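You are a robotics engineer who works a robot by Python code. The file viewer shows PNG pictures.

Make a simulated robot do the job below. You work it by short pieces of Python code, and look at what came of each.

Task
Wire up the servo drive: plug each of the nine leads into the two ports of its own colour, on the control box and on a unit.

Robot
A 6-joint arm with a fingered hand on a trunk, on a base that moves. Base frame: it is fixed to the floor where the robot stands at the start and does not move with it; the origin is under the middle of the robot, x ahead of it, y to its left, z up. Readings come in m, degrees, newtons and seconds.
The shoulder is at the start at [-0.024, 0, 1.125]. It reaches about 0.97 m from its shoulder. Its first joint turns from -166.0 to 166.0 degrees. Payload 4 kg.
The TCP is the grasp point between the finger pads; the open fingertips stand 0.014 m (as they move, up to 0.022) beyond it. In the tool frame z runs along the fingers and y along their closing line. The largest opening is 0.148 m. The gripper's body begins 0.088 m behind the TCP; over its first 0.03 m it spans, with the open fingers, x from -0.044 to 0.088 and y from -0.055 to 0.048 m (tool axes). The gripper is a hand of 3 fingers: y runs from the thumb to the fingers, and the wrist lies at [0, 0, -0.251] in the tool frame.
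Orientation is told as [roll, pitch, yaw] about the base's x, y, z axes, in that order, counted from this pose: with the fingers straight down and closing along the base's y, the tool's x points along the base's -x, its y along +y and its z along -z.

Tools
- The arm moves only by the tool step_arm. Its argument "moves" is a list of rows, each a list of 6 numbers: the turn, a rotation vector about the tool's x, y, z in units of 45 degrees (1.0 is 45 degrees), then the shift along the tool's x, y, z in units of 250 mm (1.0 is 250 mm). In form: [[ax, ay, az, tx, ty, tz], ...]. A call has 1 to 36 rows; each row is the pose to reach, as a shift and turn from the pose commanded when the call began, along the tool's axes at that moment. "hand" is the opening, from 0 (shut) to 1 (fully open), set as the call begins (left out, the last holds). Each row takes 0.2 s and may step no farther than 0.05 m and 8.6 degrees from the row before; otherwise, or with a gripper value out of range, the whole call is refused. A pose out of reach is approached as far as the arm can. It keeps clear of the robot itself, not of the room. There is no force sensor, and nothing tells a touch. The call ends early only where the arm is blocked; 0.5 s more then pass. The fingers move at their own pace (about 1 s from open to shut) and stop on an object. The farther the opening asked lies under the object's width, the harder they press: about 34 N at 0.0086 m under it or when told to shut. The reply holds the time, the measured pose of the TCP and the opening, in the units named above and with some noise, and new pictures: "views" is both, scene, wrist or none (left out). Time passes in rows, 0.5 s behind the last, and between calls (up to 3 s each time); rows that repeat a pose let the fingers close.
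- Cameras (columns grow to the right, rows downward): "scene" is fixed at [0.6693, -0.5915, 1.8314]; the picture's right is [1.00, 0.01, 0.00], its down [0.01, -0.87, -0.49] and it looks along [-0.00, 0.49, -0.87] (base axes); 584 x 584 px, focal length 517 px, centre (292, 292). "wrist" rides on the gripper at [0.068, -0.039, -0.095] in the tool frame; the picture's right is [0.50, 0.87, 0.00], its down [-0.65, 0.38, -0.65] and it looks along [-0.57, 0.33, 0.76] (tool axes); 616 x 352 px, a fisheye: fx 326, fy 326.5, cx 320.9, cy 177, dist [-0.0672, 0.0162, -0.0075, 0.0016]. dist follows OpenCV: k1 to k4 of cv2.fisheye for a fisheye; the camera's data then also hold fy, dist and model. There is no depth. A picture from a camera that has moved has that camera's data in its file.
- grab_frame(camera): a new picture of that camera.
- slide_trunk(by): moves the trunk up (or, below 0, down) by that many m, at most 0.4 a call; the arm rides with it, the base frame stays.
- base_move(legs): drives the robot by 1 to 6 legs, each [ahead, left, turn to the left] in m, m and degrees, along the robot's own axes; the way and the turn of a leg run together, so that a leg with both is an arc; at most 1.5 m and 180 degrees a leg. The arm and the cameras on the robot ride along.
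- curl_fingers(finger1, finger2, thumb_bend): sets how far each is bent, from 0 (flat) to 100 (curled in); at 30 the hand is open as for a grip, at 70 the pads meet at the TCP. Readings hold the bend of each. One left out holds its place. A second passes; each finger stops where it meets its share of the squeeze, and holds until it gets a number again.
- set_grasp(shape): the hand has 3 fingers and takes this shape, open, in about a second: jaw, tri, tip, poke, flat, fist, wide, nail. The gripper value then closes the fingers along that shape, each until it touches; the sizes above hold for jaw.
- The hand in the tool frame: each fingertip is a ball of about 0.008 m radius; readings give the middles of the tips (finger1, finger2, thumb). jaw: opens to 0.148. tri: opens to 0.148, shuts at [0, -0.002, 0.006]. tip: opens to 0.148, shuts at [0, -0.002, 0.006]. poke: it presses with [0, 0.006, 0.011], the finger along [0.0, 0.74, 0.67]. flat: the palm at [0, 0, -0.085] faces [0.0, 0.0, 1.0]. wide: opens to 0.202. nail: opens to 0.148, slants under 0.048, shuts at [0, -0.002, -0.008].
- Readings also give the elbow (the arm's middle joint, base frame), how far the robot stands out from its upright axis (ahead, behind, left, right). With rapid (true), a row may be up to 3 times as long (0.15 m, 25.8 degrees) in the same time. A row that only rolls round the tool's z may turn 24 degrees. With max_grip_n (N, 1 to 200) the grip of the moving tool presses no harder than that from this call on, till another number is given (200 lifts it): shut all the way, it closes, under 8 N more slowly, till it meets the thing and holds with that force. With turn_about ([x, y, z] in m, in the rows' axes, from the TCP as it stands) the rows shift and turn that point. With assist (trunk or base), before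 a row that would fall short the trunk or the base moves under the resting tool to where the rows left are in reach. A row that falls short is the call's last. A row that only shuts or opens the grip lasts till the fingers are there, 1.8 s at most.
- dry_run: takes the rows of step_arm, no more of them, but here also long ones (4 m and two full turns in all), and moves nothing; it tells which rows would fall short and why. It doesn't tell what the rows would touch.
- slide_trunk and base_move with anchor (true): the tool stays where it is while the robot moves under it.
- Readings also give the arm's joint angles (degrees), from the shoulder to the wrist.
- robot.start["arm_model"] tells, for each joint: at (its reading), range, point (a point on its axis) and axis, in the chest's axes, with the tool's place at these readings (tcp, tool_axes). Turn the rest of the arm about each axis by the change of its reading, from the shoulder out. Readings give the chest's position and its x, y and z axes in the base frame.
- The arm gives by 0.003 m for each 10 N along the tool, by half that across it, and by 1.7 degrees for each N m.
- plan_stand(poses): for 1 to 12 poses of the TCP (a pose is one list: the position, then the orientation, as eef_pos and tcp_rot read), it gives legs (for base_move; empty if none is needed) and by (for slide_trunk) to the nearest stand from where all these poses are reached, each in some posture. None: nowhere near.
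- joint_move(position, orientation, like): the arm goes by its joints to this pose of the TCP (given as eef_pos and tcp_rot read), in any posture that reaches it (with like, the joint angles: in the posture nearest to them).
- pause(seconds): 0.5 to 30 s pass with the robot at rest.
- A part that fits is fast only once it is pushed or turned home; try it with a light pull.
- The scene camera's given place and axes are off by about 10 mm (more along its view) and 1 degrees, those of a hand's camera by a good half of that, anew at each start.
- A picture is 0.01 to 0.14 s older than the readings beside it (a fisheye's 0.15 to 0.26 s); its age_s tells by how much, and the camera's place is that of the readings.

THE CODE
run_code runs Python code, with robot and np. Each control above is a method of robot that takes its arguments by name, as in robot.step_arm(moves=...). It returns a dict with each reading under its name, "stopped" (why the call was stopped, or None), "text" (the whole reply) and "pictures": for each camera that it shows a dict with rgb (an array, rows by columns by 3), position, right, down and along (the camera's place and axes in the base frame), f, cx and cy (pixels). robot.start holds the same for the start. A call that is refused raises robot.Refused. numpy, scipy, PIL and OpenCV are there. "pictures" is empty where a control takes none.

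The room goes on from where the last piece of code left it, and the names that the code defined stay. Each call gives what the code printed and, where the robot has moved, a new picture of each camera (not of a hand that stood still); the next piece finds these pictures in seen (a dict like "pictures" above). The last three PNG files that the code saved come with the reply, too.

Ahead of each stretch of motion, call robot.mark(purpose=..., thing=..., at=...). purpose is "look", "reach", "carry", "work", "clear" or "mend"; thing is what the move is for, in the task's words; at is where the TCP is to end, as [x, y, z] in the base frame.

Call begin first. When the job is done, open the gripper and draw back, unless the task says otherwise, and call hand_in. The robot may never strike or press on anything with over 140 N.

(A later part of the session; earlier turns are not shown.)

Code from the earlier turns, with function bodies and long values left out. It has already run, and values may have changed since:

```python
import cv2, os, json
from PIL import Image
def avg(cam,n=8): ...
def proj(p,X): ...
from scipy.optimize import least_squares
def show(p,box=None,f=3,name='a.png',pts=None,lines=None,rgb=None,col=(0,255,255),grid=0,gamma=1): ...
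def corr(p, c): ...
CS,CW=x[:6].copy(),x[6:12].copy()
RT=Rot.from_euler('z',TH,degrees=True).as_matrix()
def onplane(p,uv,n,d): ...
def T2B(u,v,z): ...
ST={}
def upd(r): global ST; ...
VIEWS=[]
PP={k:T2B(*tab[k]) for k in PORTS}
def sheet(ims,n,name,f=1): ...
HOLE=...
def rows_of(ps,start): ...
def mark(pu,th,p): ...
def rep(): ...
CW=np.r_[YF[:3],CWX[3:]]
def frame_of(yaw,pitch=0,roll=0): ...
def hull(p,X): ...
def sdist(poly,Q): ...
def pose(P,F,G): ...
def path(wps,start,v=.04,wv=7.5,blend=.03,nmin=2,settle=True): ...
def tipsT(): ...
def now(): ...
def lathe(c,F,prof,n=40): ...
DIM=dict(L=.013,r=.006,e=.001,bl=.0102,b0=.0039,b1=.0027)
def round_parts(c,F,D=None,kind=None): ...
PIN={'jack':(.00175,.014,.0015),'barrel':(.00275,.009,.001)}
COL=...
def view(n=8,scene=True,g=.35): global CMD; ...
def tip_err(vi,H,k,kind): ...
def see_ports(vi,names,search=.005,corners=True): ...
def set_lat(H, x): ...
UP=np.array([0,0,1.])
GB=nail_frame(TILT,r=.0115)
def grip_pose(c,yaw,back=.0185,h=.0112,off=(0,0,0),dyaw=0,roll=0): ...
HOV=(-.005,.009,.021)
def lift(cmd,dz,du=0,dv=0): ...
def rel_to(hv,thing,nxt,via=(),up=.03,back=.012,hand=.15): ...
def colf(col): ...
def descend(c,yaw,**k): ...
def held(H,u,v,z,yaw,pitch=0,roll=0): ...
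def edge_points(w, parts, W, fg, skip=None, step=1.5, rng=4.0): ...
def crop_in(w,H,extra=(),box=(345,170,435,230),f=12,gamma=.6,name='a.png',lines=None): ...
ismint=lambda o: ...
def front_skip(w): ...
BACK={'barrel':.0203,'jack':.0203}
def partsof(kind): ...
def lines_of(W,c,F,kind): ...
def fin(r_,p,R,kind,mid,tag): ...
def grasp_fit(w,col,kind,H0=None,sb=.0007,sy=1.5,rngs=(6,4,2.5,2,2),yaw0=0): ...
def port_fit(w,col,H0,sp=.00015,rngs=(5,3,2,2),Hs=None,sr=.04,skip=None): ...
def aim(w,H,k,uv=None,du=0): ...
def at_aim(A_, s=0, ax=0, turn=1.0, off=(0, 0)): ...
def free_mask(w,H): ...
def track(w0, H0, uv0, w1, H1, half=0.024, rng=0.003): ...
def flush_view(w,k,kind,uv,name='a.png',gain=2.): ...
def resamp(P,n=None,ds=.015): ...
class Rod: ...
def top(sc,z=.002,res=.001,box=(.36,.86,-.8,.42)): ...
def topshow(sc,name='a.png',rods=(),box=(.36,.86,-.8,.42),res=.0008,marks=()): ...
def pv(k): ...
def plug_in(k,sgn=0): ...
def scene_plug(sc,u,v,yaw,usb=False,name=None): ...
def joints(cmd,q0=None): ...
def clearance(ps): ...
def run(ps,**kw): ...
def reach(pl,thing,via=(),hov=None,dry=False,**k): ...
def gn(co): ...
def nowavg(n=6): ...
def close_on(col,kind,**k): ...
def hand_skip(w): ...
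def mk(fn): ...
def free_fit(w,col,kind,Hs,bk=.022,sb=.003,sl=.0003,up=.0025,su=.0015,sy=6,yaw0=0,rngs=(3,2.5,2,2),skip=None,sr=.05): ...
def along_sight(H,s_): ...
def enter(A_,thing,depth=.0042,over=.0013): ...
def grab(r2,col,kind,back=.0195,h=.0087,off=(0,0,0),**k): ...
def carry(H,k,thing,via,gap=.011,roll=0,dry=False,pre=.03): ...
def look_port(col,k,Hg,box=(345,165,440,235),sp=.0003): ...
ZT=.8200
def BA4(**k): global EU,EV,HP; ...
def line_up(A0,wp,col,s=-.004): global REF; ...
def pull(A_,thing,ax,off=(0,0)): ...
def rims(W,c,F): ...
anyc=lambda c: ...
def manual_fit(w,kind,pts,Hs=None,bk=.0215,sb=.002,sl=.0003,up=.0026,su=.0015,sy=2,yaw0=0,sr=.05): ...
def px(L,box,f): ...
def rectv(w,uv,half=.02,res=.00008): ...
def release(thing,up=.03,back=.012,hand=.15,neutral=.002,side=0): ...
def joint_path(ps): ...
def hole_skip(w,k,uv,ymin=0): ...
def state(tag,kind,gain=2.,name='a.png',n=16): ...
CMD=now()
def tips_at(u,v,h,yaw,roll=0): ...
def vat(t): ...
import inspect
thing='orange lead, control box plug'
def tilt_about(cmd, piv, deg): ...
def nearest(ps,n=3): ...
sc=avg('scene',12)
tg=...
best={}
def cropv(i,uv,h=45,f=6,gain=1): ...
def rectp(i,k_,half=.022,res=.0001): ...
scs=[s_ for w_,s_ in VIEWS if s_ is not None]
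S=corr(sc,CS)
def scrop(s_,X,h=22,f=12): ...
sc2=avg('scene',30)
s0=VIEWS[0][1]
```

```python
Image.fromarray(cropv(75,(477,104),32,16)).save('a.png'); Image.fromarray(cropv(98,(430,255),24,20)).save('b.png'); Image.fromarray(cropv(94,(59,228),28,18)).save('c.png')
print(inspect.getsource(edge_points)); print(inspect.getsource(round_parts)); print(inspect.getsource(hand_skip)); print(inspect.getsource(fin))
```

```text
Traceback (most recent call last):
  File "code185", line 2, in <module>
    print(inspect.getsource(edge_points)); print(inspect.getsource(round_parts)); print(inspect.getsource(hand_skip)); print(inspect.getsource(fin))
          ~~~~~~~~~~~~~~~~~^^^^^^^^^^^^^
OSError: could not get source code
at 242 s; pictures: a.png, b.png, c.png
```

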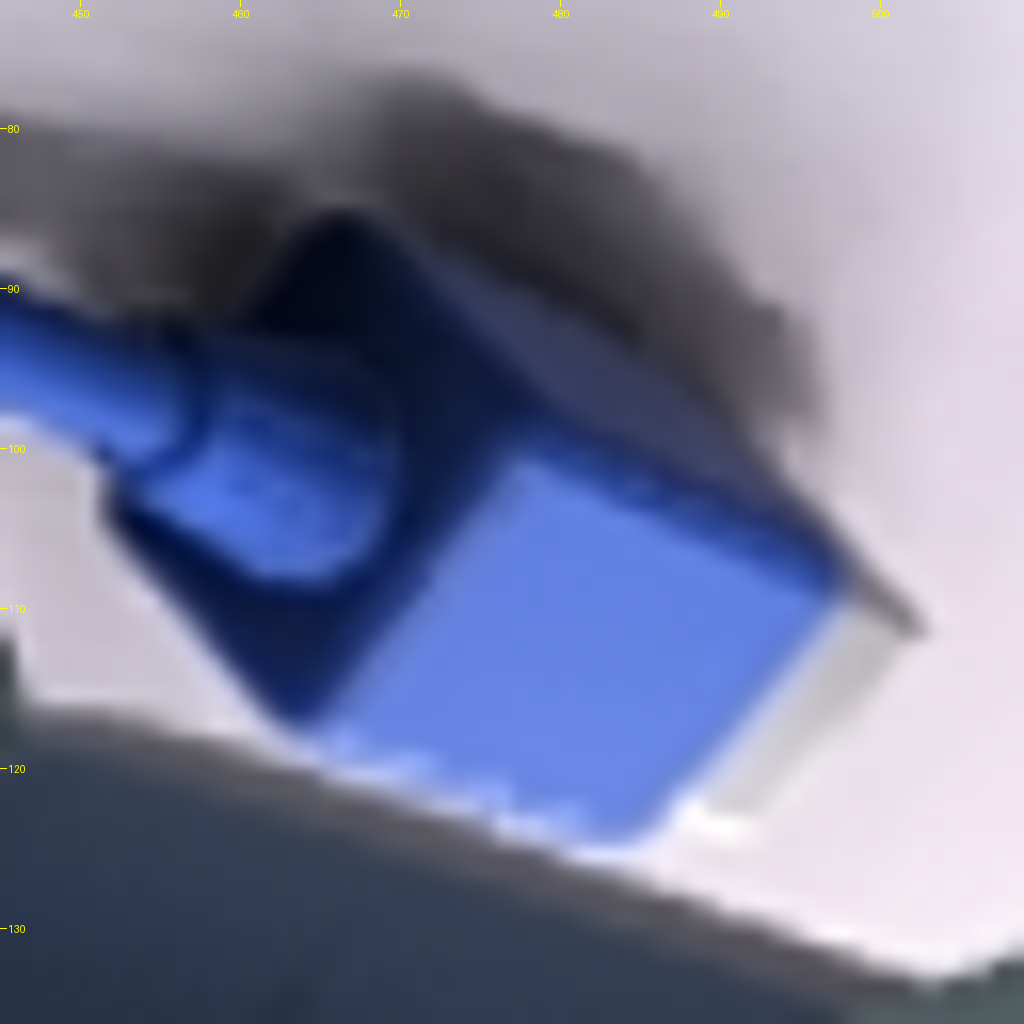

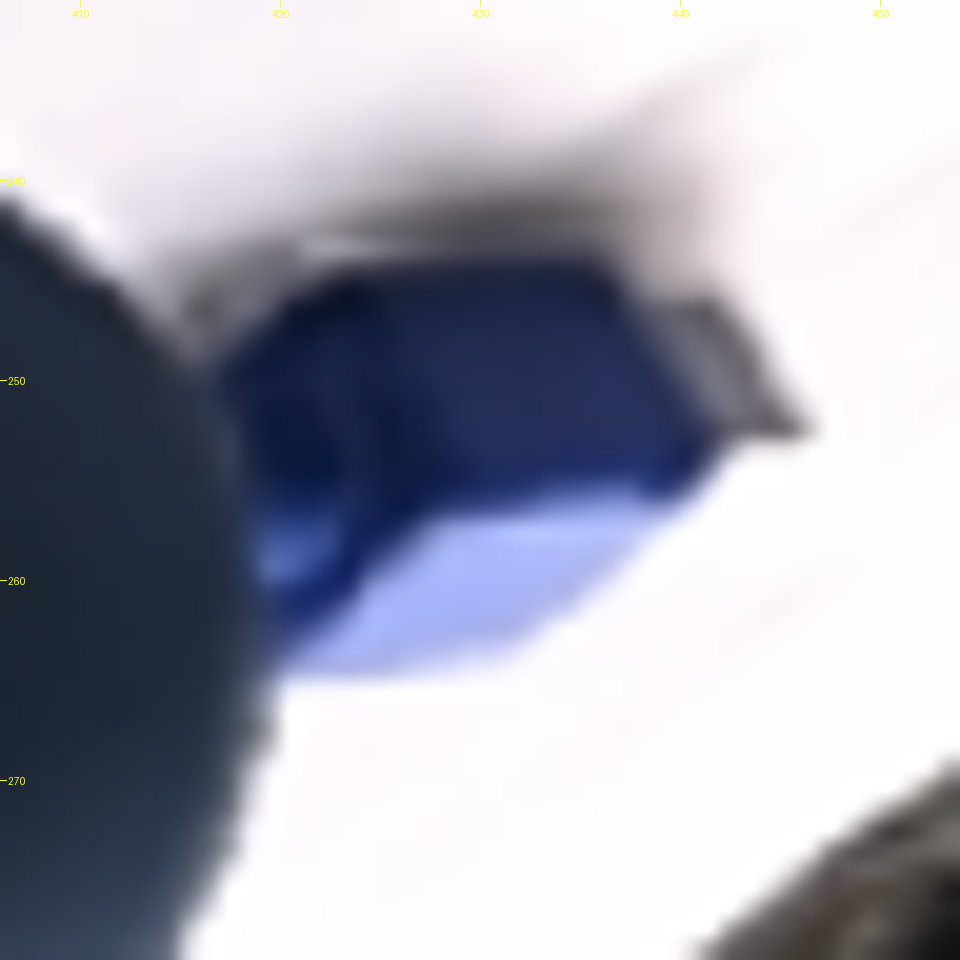

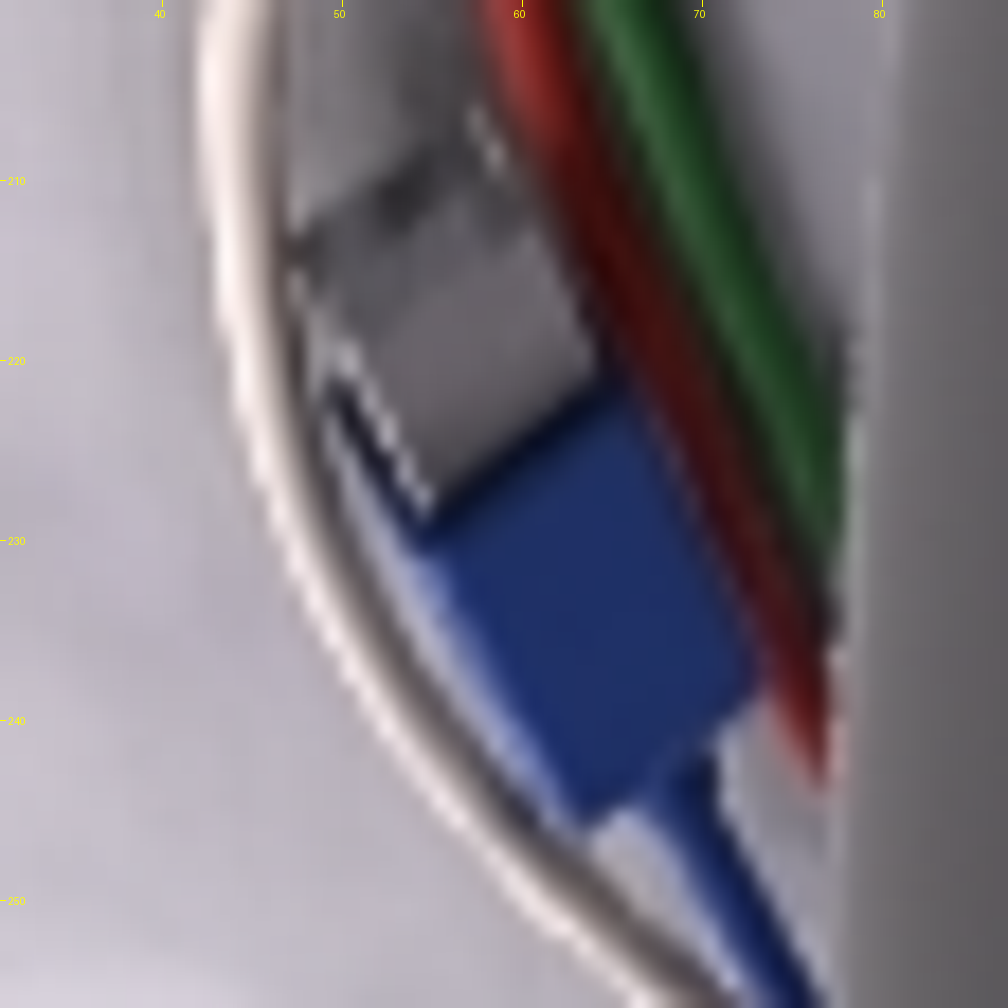

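```python
def pxs(o,f,q): return np.array(o)+np.array(q)/f
obs=[(75,0,pxs((445,72),16,q),key) for q,key in [((345,203),'b-+-'),((510,448),'b-++'),((298,738),'b--+'),((95,505),'b---'),((855,585),'b+++'),((635,862),'b+-+'),((930,632),'m+++'),((745,845),'m+-+')]]
obs+=[(98,1,pxs((406,231),20,q),key) for q,key in [((345,265),'b-+-'),((600,258),'b++-'),((738,470),'b+++'),((450,505),'b-++'),((515,660),'b+-+'),((715,295),'m++-'),((818,435),'m+++')]]
obs+=[(94,2,pxs((31,200),18,q),key) for q,key in [((425,548),'b+++'),((628,395),'b+-+'),((585,830),'b-++'),((762,685),'b--+'),((340,340),'m+++'),((520,215),'m+-+'),((285,240),'m++-'),((470,125),'m+--')]]
Wv={i:corr(VIEWS[i][0],CW) for i in(75,98,94)}
def cornerX(d,pz,key):
    L,a,b,ml,ma,mb=d; s=[1 if c=='+' else -1 for c in key[1:]]; q=[s[0]*L,s[1]*a,s[2]*b] if key[0]=='b' else [L+ml,s[1]*ma,s[2]*mb]
    return T2B(pz[0],pz[1],ZT+b+pz[3])+frame_of(pz[2])@np.array(q)
def res(x):
    d=x[:6]; P=x[6:].reshape(3,4)
    return np.r_[np.concatenate([(proj(Wv[i],cornerX(d,P[j],key))[0]-uv)/.5 for i,j,uv,key in obs]),P[:,3]/.001]
x0=np.r_[.013,.007,.006,.012,.0058,.004,.667,-.6,-92,0,.667,-.6,-92,0,.643,-.057,90,0]
o=least_squares(res,x0,x_scale=np.r_[[.001]*6,[.001,.001,1,.001]*3]); print((o.x[:6]*1000).round(2)); print(o.x[6:].reshape(3,4).round(4)); print(o.fun.round(1)); print(np.sqrt(np.diag(np.linalg.inv(o.jac.T@o.jac)))[:6]*1000)
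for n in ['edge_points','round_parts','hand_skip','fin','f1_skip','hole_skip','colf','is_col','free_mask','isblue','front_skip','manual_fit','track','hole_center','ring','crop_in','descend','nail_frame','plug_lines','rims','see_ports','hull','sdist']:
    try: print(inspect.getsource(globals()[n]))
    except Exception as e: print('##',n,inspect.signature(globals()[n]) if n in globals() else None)
```

```text
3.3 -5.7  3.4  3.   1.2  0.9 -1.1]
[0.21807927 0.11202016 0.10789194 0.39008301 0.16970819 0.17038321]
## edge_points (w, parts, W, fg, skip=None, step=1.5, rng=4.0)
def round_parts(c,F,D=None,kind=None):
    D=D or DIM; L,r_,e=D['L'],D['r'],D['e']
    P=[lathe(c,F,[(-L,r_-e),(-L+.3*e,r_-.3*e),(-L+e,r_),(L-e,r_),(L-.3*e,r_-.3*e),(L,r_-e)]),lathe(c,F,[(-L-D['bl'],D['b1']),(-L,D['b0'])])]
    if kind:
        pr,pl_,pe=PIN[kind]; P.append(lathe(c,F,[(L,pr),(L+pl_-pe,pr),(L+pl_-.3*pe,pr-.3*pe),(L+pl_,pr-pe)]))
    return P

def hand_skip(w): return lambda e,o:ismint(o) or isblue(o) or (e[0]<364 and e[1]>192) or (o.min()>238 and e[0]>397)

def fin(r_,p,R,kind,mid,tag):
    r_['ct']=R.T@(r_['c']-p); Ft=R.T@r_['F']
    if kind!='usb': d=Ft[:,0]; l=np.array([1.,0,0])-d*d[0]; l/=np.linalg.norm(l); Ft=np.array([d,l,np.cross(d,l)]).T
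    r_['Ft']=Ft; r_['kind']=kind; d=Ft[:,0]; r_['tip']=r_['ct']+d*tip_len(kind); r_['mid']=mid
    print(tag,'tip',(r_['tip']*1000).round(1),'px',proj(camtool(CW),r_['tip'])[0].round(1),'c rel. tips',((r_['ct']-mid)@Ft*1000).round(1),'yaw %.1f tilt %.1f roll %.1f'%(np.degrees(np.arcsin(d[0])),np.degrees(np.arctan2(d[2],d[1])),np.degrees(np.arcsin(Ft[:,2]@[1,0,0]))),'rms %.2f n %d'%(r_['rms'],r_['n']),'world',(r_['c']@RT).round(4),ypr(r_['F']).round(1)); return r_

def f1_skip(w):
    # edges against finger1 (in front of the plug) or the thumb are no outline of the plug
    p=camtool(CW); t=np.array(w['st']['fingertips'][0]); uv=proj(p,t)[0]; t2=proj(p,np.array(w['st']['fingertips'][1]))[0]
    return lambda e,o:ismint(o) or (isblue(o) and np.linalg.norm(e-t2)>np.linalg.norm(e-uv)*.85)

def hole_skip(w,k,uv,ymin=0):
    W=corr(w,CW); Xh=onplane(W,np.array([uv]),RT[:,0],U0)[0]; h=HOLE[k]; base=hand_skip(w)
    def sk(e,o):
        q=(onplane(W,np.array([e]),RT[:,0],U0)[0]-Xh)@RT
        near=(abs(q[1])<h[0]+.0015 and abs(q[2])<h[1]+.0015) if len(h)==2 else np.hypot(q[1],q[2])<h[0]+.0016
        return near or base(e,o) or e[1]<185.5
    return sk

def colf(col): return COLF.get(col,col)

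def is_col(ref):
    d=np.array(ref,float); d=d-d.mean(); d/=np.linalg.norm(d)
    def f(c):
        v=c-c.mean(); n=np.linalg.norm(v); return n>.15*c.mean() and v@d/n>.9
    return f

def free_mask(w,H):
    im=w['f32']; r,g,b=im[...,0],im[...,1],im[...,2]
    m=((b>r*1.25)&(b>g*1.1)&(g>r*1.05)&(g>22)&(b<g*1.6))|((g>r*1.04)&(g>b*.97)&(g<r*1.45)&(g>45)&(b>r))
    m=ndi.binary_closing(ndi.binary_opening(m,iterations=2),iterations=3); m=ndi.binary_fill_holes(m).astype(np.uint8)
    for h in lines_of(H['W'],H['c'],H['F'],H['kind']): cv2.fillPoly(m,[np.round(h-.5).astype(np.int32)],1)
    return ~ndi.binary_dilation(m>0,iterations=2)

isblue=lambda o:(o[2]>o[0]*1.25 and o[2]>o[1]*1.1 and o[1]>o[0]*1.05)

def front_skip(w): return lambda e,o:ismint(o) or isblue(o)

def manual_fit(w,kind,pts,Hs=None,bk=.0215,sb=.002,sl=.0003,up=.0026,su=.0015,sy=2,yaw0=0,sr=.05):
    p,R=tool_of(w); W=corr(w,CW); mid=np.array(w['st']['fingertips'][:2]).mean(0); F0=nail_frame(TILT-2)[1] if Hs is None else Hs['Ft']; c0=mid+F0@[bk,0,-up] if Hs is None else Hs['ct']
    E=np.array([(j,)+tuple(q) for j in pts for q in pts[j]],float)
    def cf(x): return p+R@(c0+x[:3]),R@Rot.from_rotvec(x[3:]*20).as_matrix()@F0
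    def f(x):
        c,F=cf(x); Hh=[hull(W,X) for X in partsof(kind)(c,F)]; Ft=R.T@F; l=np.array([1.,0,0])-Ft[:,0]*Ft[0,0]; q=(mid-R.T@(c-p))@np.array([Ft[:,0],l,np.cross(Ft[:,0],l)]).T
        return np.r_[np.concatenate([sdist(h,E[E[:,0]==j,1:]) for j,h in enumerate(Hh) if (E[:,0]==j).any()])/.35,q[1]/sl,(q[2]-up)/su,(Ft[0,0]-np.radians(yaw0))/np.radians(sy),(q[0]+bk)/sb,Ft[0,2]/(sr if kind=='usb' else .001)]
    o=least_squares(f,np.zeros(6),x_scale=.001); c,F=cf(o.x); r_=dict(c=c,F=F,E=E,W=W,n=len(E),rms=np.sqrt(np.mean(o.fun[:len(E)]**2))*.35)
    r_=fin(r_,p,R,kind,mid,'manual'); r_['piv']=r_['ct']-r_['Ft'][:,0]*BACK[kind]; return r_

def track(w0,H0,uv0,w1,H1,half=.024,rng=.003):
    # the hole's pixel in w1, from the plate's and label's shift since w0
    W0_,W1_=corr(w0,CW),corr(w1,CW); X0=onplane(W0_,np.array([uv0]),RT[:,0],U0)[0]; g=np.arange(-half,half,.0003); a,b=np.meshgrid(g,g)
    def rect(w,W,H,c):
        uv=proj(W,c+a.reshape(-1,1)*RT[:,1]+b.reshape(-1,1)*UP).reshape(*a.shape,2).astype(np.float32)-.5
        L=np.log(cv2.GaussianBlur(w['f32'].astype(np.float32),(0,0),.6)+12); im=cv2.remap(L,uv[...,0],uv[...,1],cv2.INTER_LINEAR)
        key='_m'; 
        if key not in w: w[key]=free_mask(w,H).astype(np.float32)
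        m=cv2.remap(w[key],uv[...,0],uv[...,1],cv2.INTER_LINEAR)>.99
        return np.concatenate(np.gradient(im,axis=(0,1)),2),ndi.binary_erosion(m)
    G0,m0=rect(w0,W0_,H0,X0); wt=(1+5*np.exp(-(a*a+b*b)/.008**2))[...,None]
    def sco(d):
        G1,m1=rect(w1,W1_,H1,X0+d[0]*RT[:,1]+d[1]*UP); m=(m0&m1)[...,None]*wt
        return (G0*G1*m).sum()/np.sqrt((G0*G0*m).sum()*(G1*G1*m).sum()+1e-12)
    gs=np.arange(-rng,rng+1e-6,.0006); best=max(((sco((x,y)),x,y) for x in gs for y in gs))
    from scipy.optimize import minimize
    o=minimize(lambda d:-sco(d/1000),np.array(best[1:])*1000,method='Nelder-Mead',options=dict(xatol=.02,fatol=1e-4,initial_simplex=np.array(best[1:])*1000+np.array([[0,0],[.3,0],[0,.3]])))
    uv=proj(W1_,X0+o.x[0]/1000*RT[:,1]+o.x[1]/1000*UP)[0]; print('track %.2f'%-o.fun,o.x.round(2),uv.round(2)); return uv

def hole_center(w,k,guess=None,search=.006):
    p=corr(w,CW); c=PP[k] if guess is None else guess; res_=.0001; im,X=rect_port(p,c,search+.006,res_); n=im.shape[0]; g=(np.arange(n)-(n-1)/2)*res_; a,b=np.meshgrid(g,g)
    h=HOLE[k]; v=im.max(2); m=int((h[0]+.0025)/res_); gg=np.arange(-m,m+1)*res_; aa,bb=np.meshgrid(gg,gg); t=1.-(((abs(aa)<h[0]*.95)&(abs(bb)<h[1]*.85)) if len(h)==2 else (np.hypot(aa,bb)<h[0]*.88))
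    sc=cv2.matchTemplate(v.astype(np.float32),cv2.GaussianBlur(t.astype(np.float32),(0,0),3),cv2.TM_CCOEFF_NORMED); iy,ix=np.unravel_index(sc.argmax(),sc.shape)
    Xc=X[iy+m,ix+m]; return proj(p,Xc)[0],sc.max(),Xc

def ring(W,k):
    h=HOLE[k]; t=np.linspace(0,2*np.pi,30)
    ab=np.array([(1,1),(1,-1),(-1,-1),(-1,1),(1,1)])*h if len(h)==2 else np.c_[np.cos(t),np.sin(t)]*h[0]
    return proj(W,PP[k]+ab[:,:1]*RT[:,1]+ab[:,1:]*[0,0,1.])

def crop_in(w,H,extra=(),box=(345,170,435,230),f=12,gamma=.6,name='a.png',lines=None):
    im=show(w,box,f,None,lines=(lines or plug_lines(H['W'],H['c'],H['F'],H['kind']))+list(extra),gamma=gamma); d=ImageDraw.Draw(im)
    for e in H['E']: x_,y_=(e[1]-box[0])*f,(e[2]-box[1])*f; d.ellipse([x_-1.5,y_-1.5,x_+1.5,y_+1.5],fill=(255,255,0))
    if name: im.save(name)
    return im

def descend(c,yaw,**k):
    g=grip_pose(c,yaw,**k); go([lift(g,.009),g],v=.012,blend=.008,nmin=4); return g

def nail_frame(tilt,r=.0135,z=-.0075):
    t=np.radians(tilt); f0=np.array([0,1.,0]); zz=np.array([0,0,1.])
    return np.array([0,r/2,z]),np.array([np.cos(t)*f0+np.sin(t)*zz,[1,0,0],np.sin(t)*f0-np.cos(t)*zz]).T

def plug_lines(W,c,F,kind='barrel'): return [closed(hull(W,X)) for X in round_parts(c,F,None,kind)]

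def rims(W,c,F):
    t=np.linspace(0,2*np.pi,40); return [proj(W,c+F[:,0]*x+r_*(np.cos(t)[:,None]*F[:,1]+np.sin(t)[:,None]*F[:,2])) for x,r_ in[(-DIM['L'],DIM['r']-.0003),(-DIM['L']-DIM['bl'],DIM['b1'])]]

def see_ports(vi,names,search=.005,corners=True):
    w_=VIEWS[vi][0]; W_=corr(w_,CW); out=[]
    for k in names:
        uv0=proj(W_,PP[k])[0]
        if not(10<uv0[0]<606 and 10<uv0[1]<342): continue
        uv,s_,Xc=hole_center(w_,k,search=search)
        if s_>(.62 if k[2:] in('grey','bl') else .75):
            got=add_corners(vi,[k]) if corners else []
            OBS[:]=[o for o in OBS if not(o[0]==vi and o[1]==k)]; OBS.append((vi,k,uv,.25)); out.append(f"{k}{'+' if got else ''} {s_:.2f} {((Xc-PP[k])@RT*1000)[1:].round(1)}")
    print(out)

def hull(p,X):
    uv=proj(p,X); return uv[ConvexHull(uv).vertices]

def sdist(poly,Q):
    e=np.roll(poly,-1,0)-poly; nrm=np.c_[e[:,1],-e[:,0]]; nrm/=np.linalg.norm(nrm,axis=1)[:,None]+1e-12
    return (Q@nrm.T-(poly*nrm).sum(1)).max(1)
at 242 s; pictures: none, as the robot has not moved
```

```python
print((o.x[:6]*1000).round(2)); print(o.x[6:].reshape(3,4).round(4)); print(o.fun.round(1)); print(HOLE, COL)
def boxlines(W,c,F,x0,x1,a,b):
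    P=lambda x,y,z:c+F@np.array([x,y,z]); L=[]
    for x in(x0,x1): L.append(proj(W,np.array([P(x,a,b),P(x,-a,b),P(x,-a,-b),P(x,a,-b),P(x,a,b)])))
    for y,z in[(a,b),(-a,b),(-a,-b),(a,-b)]: L.append(proj(W,np.array([P(x0,y,z),P(x1,y,z)])))
    return L
d=o.x[:6]; P=o.x[6:].reshape(3,4); ims=[]
for j,(i,uv) in enumerate([(75,(477,104)),(98,(430,255)),(94,(59,228))]):
    c=T2B(P[j,0],P[j,1],ZT+d[2]+P[j,3]); F=frame_of(P[j,2]); L=boxlines(Wv[i],c,F,-d[0],d[0],d[1],d[2])+boxlines(Wv[i],c,F,d[0],d[0]+d[3],d[4],d[5])
    ims.append(np.array(show(VIEWS[i][0],(uv[0]-32,uv[1]-32,uv[0]+32,uv[1]+32),8,None,lines=L)))
sheet(ims,3,'a.png')
```

```text
[11.91  6.49  5.57 11.8   5.79  3.12]
[[ 6.64500e-01 -6.28600e-01 -8.99263e+01  1.20000e-03]
 [ 6.69200e-01 -5.97400e-01 -9.64207e+01  9.00000e-04]
 [ 6.47800e-01 -6.48000e-02  1.11486e+02 -1.10000e-03]]
[-2.4  1.3  3.7 -1.4  0.2  0.6  0.5  1.1 -0.7  0.3 -0.5 -0.7 -0.7 -1.5
 -0.7  0.1 -1.4  0.8 -0.   0.3 -0.8  0.1  1.9 -0.3 -0.5 -1.2  1.9  1.3
 -1.4 -1.3 -3.4 -5.3 -2.8  7.6  2.8 -7.3  5.5  5.2 -4.6 -3.8 -3.7  6.1
  3.3 -5.7  3.4  3.   1.2  0.9 -1.1]
{'u_pink': (0.0032,), 'u_or': (0.0032,), 'u_pur': (0.0022,), 'u_bl': (0.0066, 0.004), 'c_or': (0.0032,), 'c_pur': (0.0022,), 'c_pink': (0.0032,), 'c_green': (0.0022,), 'c_bl': (0.0066, 0.004), 'c_grey': (0.0066, 0.004), 'c_wh': (0.0032,), 'c_red': (0.0032,), 'c_yel': (0.0022,), 'u_grey': (0.0066, 0.004), 'u_red': (0.0032,), 'u_yel': (0.0022,), 'u_green': (0.0022,), 'u_white': (0.0032,)} {'green': (50, 120, 55), 'or': (230, 110, 40), 'red': (190, 45, 45), 'pur': (110, 55, 165), 'pink': (250, 140, 175), 'yel': (240, 190, 40), 'bl': (45, 80, 190)}
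at 242 s; pictures: a.png
```

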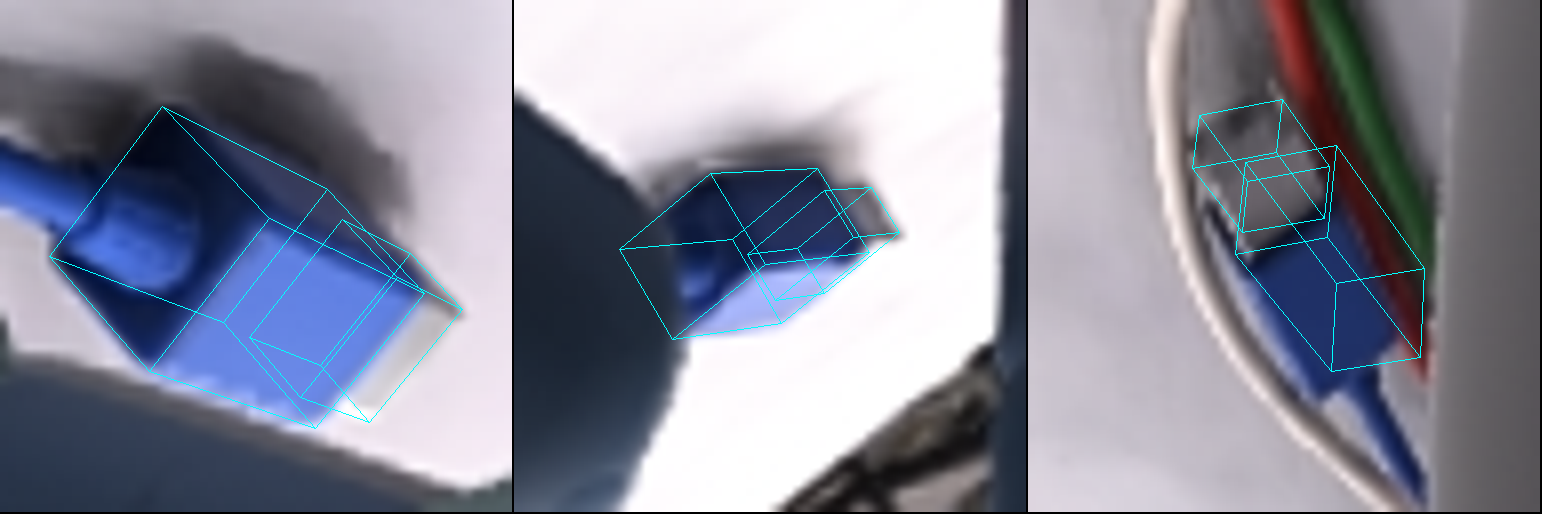

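```python
def cornerX(d,pz,key):
    L,a,b,ml,ma,mb=d; s=[1 if c=='+' else -1 for c in key[1:]]; q=[s[0]*L,s[1]*a,s[2]*b] if key[0]=='b' else [L+ml,s[1]*ma,s[2]*mb]
    return T2B(pz[0],pz[1],ZT+b+pz[3])+frame_of(pz[2],pz[4],pz[5])@np.array(q)
def res(x):
    d=x[:6]; P=x[6:].reshape(3,6)
    return np.r_[np.concatenate([(proj(Wv[i],cornerX(d,P[j],key))[0]-uv)/.5 for i,j,uv,key in obs]),P[:,3]/[.0005,.0005,.003],P[:,4]/[.5,.5,8],P[:,5]/[.5,.5,40]]
x0=np.r_[.013,.007,.006,.012,.0058,.004,.667,-.6,-92,0,0,0,.667,-.6,-92,0,0,0,.643,-.057,100,0,0,0]
o=least_squares(res,x0,x_scale=np.r_[[.001]*6,[.001,.001,1,.001,1,1]*3]); print((o.x[:6]*1000).round(2)); print(o.x[6:].reshape(3,6).round(4).tolist()); print(o.fun.round(1))
d=o.x[:6]; P=o.x[6:].reshape(3,6); ims=[]
for j,(i,uv) in enumerate([(75,(477,104)),(98,(430,255)),(94,(59,228))]):
    c=T2B(P[j,0],P[j,1],ZT+d[2]+P[j,3]); F=frame_of(P[j,2],P[j,4],P[j,5]); L=boxlines(Wv[i],c,F,-d[0],d[0],d[1],d[2])+boxlines(Wv[i],c,F,d[0],d[0]+d[3],d[4],d[5])
    ims.append(np.array(show(VIEWS[i][0],(uv[0]-32,uv[1]-32,uv[0]+32,uv[1]+32),8,None,lines=L)))
sheet(ims,3,'a.png')
show(VIEWS[94][0],None,2,'b.png'); Image.fromarray(cropv(21,(92,265),32,14)).save('c.png')
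```

```text
[12.23  6.57  5.65 11.67  5.66  3.55]
[[0.664, -0.6309, -89.7545, -0.0001, 0.2478, 0.4764], [0.668, -0.5995, -96.3648, 0.0002, 0.1089, 0.0239], [0.6441, -0.067, 101.9909, -0.0011, -1.5856, 34.768]]
[-2.6  1.1  3.2 -1.5 -0.5  0.2  0.2  0.5 -0.3  0.5 -0.3 -0.8 -0.2 -0.2
  0.5  0.3 -1.6  0.7  0.3  0.2 -0.5  0.1  1.7 -0.4 -0.2 -1.3  1.3  0.8
 -1.1 -0.4 -0.1 -0.6 -0.3 -0.1 -0.4 -0.   0.6  0.4  0.3  0.8  0.2  0.3
  0.3  0.2 -0.5 -1.1 -0.2  0.3 -0.4  0.5  0.2 -0.2  1.   0.   0.9]
at 242 s; pictures: a.png, b.png, c.png
```

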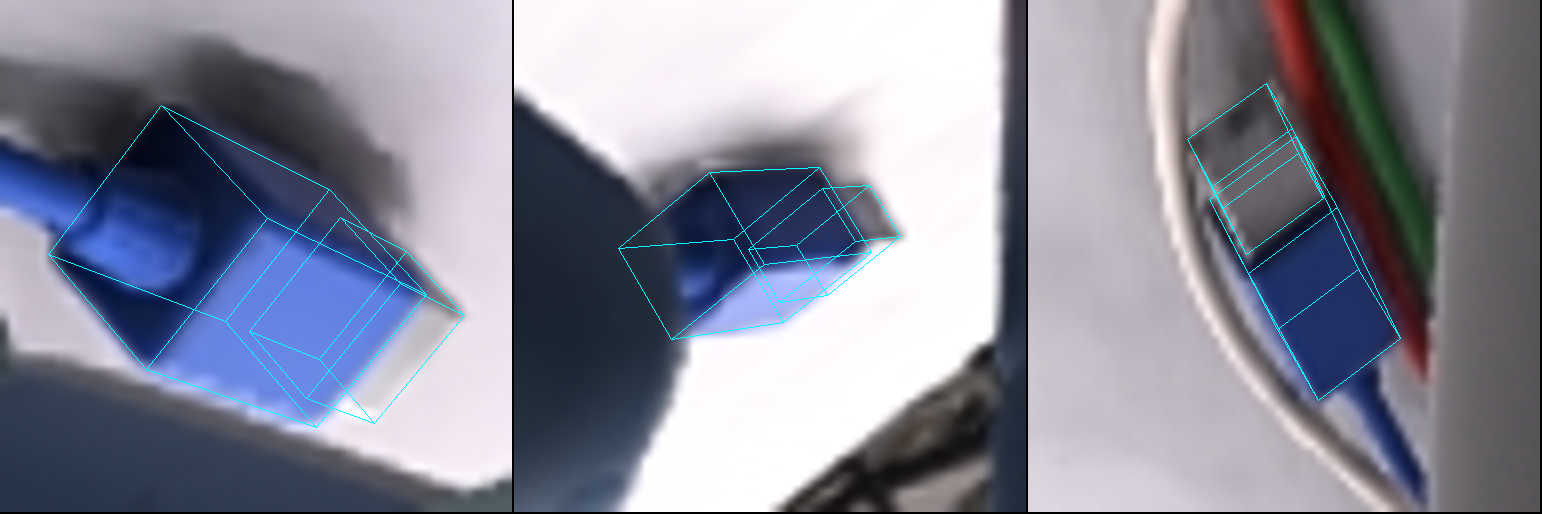

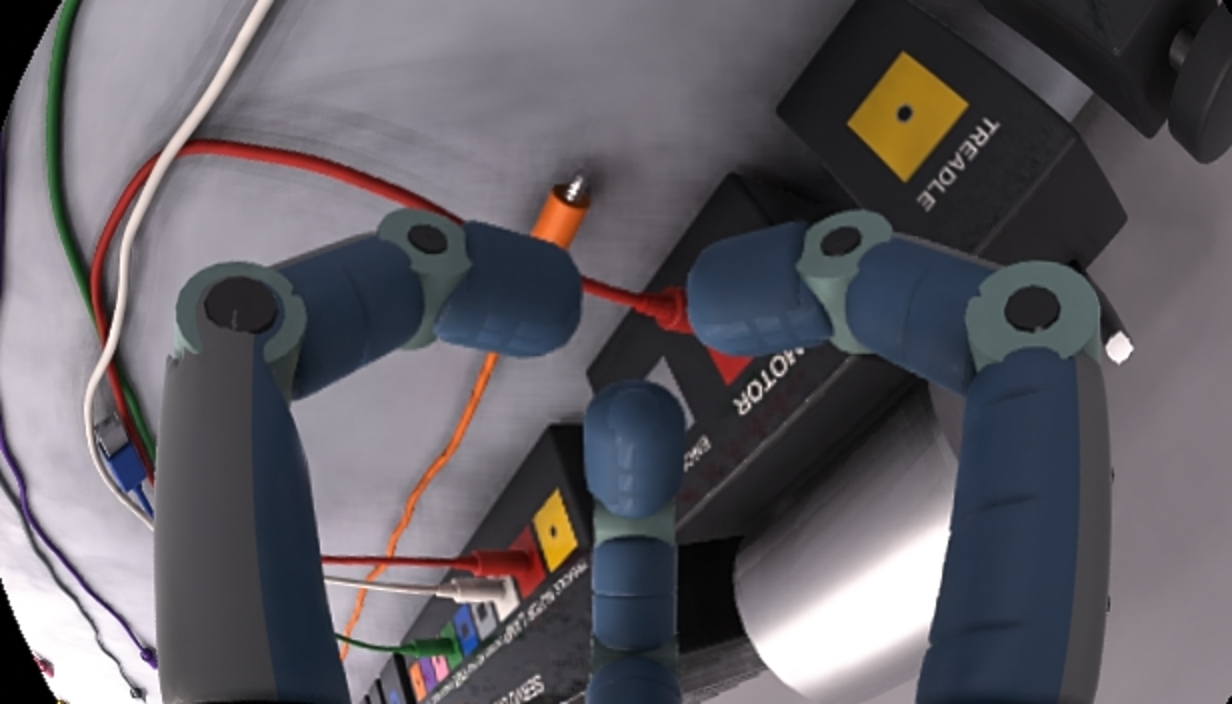

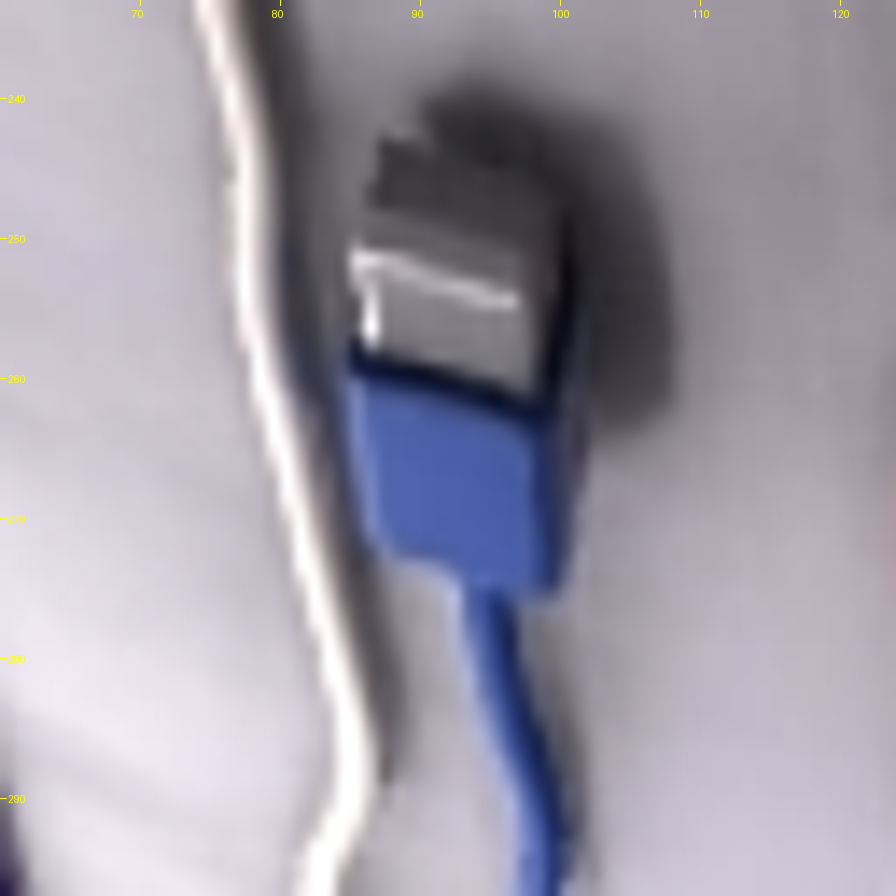

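```python
USB=dict(L=.0125,a=.0068,b=.0058,e=.0007,ml=.0117,ma=.0058,mb=.0038,me=.0005,bl=.0104,b0=.0036,b1=.00265)
def rbox(c,F,x0,x1,a,b,e,back=True):
    P=[]
    for x,sx in((x0,-1),(x1,1)):
        for sy in(-1,1):
            for sz in(-1,1):
                ex=e if (back or sx>0) else 0; q=np.array([x-sx*ex,sy*(a-e),sz*(b-e)])
                for d in[(1,0,0),(0,1,0),(0,0,1),(.707,.707,0),(.707,0,.707),(0,.707,.707),(.577,.577,.577)]: P.append(q+np.array([sx*ex*d[0],sy*e*d[1],sz*e*d[2]]))
    return c+np.array(P)@F.T
def usb_parts(c,F,D=None):
    D=D or USB; L=D['L']
    return [rbox(c,F,-L,L,D['a'],D['b'],D['e']),lathe(c,F,[(-L-D['bl'],D['b1']),(-L,D['b0'])]),rbox(c,F,L,L+D['ml'],D['ma'],D['mb'],D['me'],False)]
def wire(W,c,F,D=None):
    D=D or USB; return boxlines(W,c,F,-D['L'],D['L'],D['a'],D['b'])+boxlines(W,c,F,D['L'],D['L']+D['ml'],D['ma'],D['mb'])
PIN['usb']=(.005,USB['ml'],.0005); BACK['usb']=.0203
def tip_len(kind): return USB['L']+USB['ml'] if kind=='usb' else DIM['L']+PIN[kind][1]
for k_ in('u_bl','c_bl','c_grey','u_grey'): HOLE[k_]=(.00665,.00455)
pr=scene_plug(sc2,.667,-.60,-95,usb=True)
n0=lift(CMD,0,.002); w1=lift(n0,.03,-.014)
hv=grip_pose(pr['c'],pr['yaw'],off=HOV,back=.0195,h=.0089)
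via=[pose(T2B(.745,-.42,.925),frame_of(-35),GB),pose(T2B(.685,-.53,.905),frame_of(-80),GB)]
ps=path([w1]+via+[lift(hv,.028),hv],CMD,.045,8,.03); clearance(ps[2:]); print(robot.dry_run(moves=rows_of(ps[:36],CMD))['text'][:300])
```

```text
scene plug [ 0.6663 -0.6024] yaw -98.4 ncc 0.75
clear: box 0.033 table 0.023 wall 0.668 rows 16
every row is in reach
fingertips at the last pose, as now bent (base frame): [[0.855, -0.273, 0.852], [0.839, -0.276, 0.852], [0.849, -0.288, 0.888]]
at 242 s; pictures: scene, wrist
```

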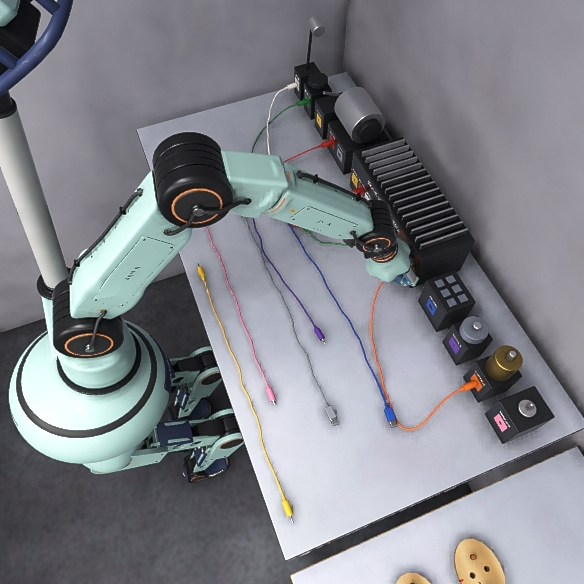

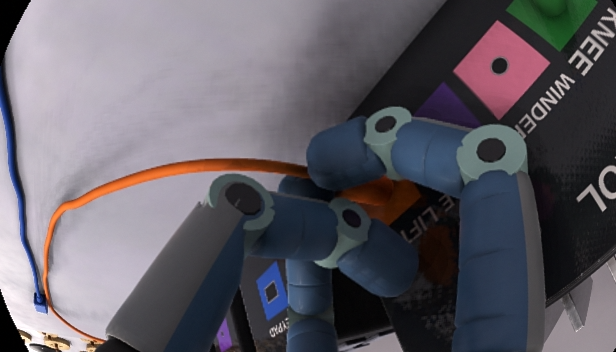

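```python
release(thing)
thing='blue lead, keypad plug'; pr['yaw']=-96
reach(pr,thing,via=via,back=.0195,h=.0089)
vi,w,sc=view(14); W=corr(w,CW)
c=np.r_[pr['c'][:2],ZT+USB['b']]; F=frame_of(pr['yaw'])
show(w,(250,90,420,220),7,'a.png',lines=wire(W,c,F),grid=10,gamma=.8)
topshow(sc,'b.png',res=.001)
```

```text
clear: box 0.026 table 0.023 wall 0.664 rows 17
tcp(T) [ 0.6787 -0.5765  0.8402] err mm [ 0.6  0.3 -0.5] deg [ 0.15  0.03 -0.1 ] q [23.5, 26.7, 0.0, 94.8, -26.7, 44.3, 92.0] bend [69.0, 69.0, 100.0] tips [[0.0165, 0.0096, -0.0084], [-0.017, 0.0106, -0.0084], [-0.0007, 0.0264, -0.0388]]
at 248 s; pictures: scene, wrist, a.png, b.png
```

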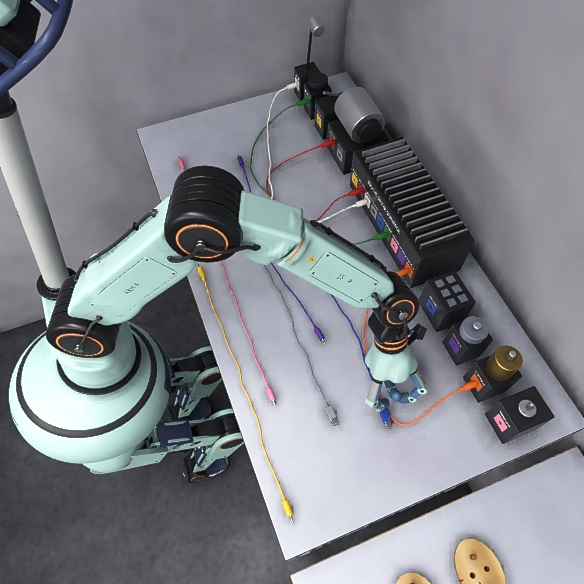

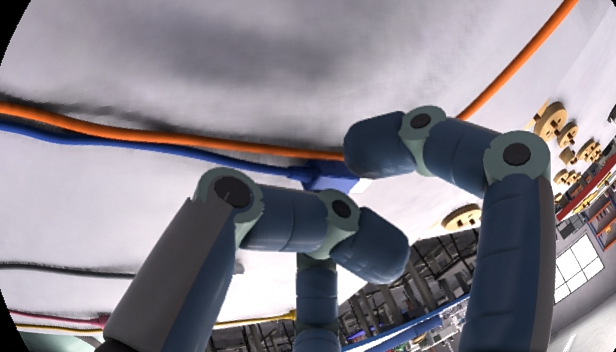

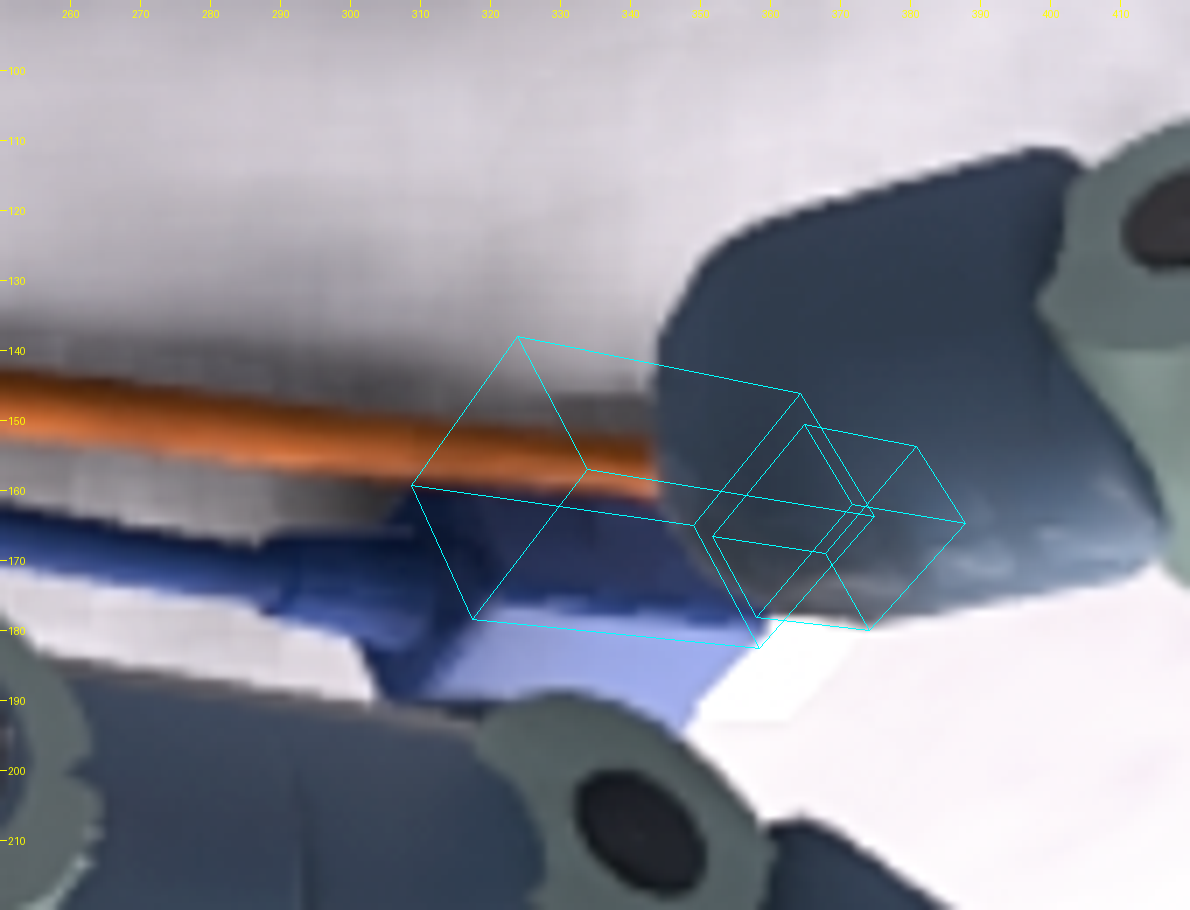

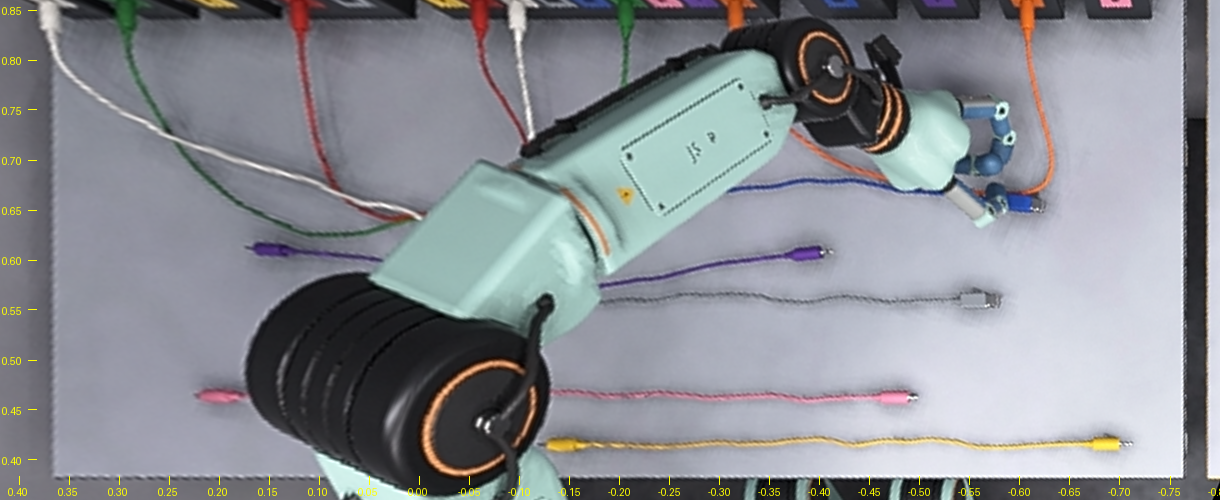

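```python
def edge_of(c,F,key,D=None):
    D=D or USB; L=D['L']; xs,a,b=((-L,L),D['a'],D['b']) if key[0]=='b' else ((L,L+D['ml']),D['ma'],D['mb']); a-=.0002; b-=.0002
    rng_=[xs,(-a,a),(-b,b)]; E=np.array([[r_[t] if ch not in '+-' else r_[ch=='+'] for ch,r_ in zip(key[1:],rng_)] for t in(0,1)]); return c+E@F.T
def line_res(W,c,F,pk,D=None):
    out=[]
    for key,Q in pk.items():
        Q=np.array(Q,float)
        if isinstance(key,int): out.append(sdist(hull(W,usb_parts(c,F,D)[key]),Q)); continue
        a,b=proj(W,edge_of(c,F,key,D)); n=np.array([b[1]-a[1],a[0]-b[0]]); out.append((Q-a)@n/np.linalg.norm(n))
    return np.concatenate(out)
def picks(o,f,d): return {k_:[np.array(o)+np.array(q)/f for q in Q] for k_,Q in d.items()}
def usb_table(w,pk,c,yaw,sroll=1.):
    W=corr(w,CW); cf=lambda x:(np.r_[c[:2]+x[:2],ZT+USB['b']],frame_of(yaw+x[2]*1000,0,x[3]*1000))
    o=least_squares(lambda x:np.r_[line_res(W,*cf(x),pk)/.5,x[3]*1000/sroll],np.zeros(4),x_scale=.001); c_,F=cf(o.x)
    print('box plug',(c_@RT).round(4),'yaw %.1f roll %.1f'%(yaw+o.x[2]*1000,o.x[3]*1000),(o.fun*.5).round(1)); return dict(c=c_,F=F,yaw=yaw+o.x[2]*1000,W=W)
pk=picks((250,90),7,{'bx++':[(480,603),(680,612)],'b-y+':[(465,615),(412,688)],'b+y+':[(755,640),(700,700)],'m+y+':[(850,655),(800,710)],'mx-+':[(720,722),(780,720)],'b--z':[(358,650),(378,695)],1:[(290,535),(380,535),(280,612),(340,635)]})
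r2=usb_table(w,pk,pr['c'],-100)
show(w,(250,90,420,220),7,'a.png',lines=wire(W,r2['c'],r2['F'])+lines_of(W,r2['c'],r2['F'],'usb')[1:2],grid=10,gamma=.8)
Xo=onplane(W,pxs((250,90),7,[(0,405),(200,425),(400,447),(640,467)]),UP,ZT+.0022); print(((Xo-r2['c'])@r2['F']*1000).round(1))
```

```text
box plug [ 0.6554 -0.601   0.8258] yaw -96.7 roll 1.0 [-1.8  0.4  0.7  0.1  0.8  0.8 -0.8 -1.  -0.7  0.3  0.2  0.5 -0.2  0.1
 -1.2  0.2  0.5]
[[-44.2   7.3  -3.7]
 [-31.3   8.1  -3.7]
 [-17.1   8.9  -3.8]
 [  1.7  10.6  -3.8]]
at 248 s; pictures: a.png
```

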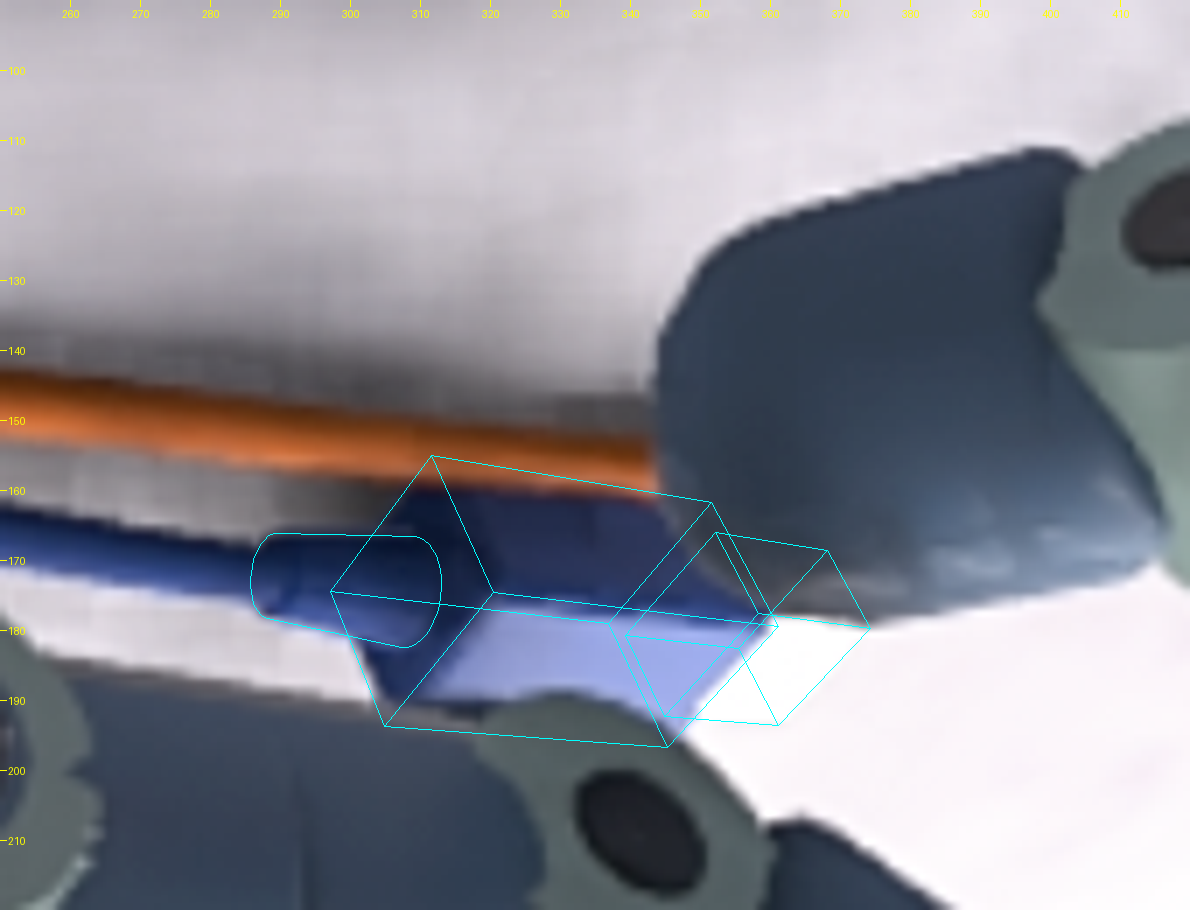

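```python
USB['L']=.0122
def grab_usb(r2,back=.0195,h=.0085,off=(0,0,0),**k):
    g=descend(r2['c'],r2['yaw'],back=back,h=h,off=off,**k); print(tipsT()); p,R=now()
    print('before',[((p+R@np.array(t)-r2['c'])@frame_of(r2['yaw'])*1000).round(1).tolist() for t in ST['fingertips'][:2]])
    upd(robot.curl_fingers(finger1=100,finger2=100)); rep()
    vi,w,sc=view(16,False,None); return w
mark('reach',thing,grip_pose(r2['c'],r2['yaw'],back=.0195,h=.0092,roll=3)[0])
wg=grab_usb(r2,h=.0092,roll=3)
W=corr(wg,CW); show(wg,(300,140,440,240),8,'a.png',lines=wire(W,r2['c'],r2['F']),grid=10,gamma=.8)
```

```text
[[0.6717, -0.5863, 0.0164], [0.6427, -0.5818, 0.0176]]
before [[-16.5, 14.4, 10.6], [-17.5, -14.9, 11.8]]
tcp(T) [ 0.6573 -0.5798  0.8202] err mm [-1.1 -0.4  0.2] deg [-0.07  0.17  0.09] q [24.9, 25.3, 0.0, 101.9, -30.3, 36.2, 96.9] bend [76.0, 76.0, 100.0] tips [[0.0091, 0.0011, -0.0137], [-0.0069, 0.0002, -0.0119], [0.0003, 0.0275, -0.0372]]
at 251 s; pictures: scene, wrist, a.png
```

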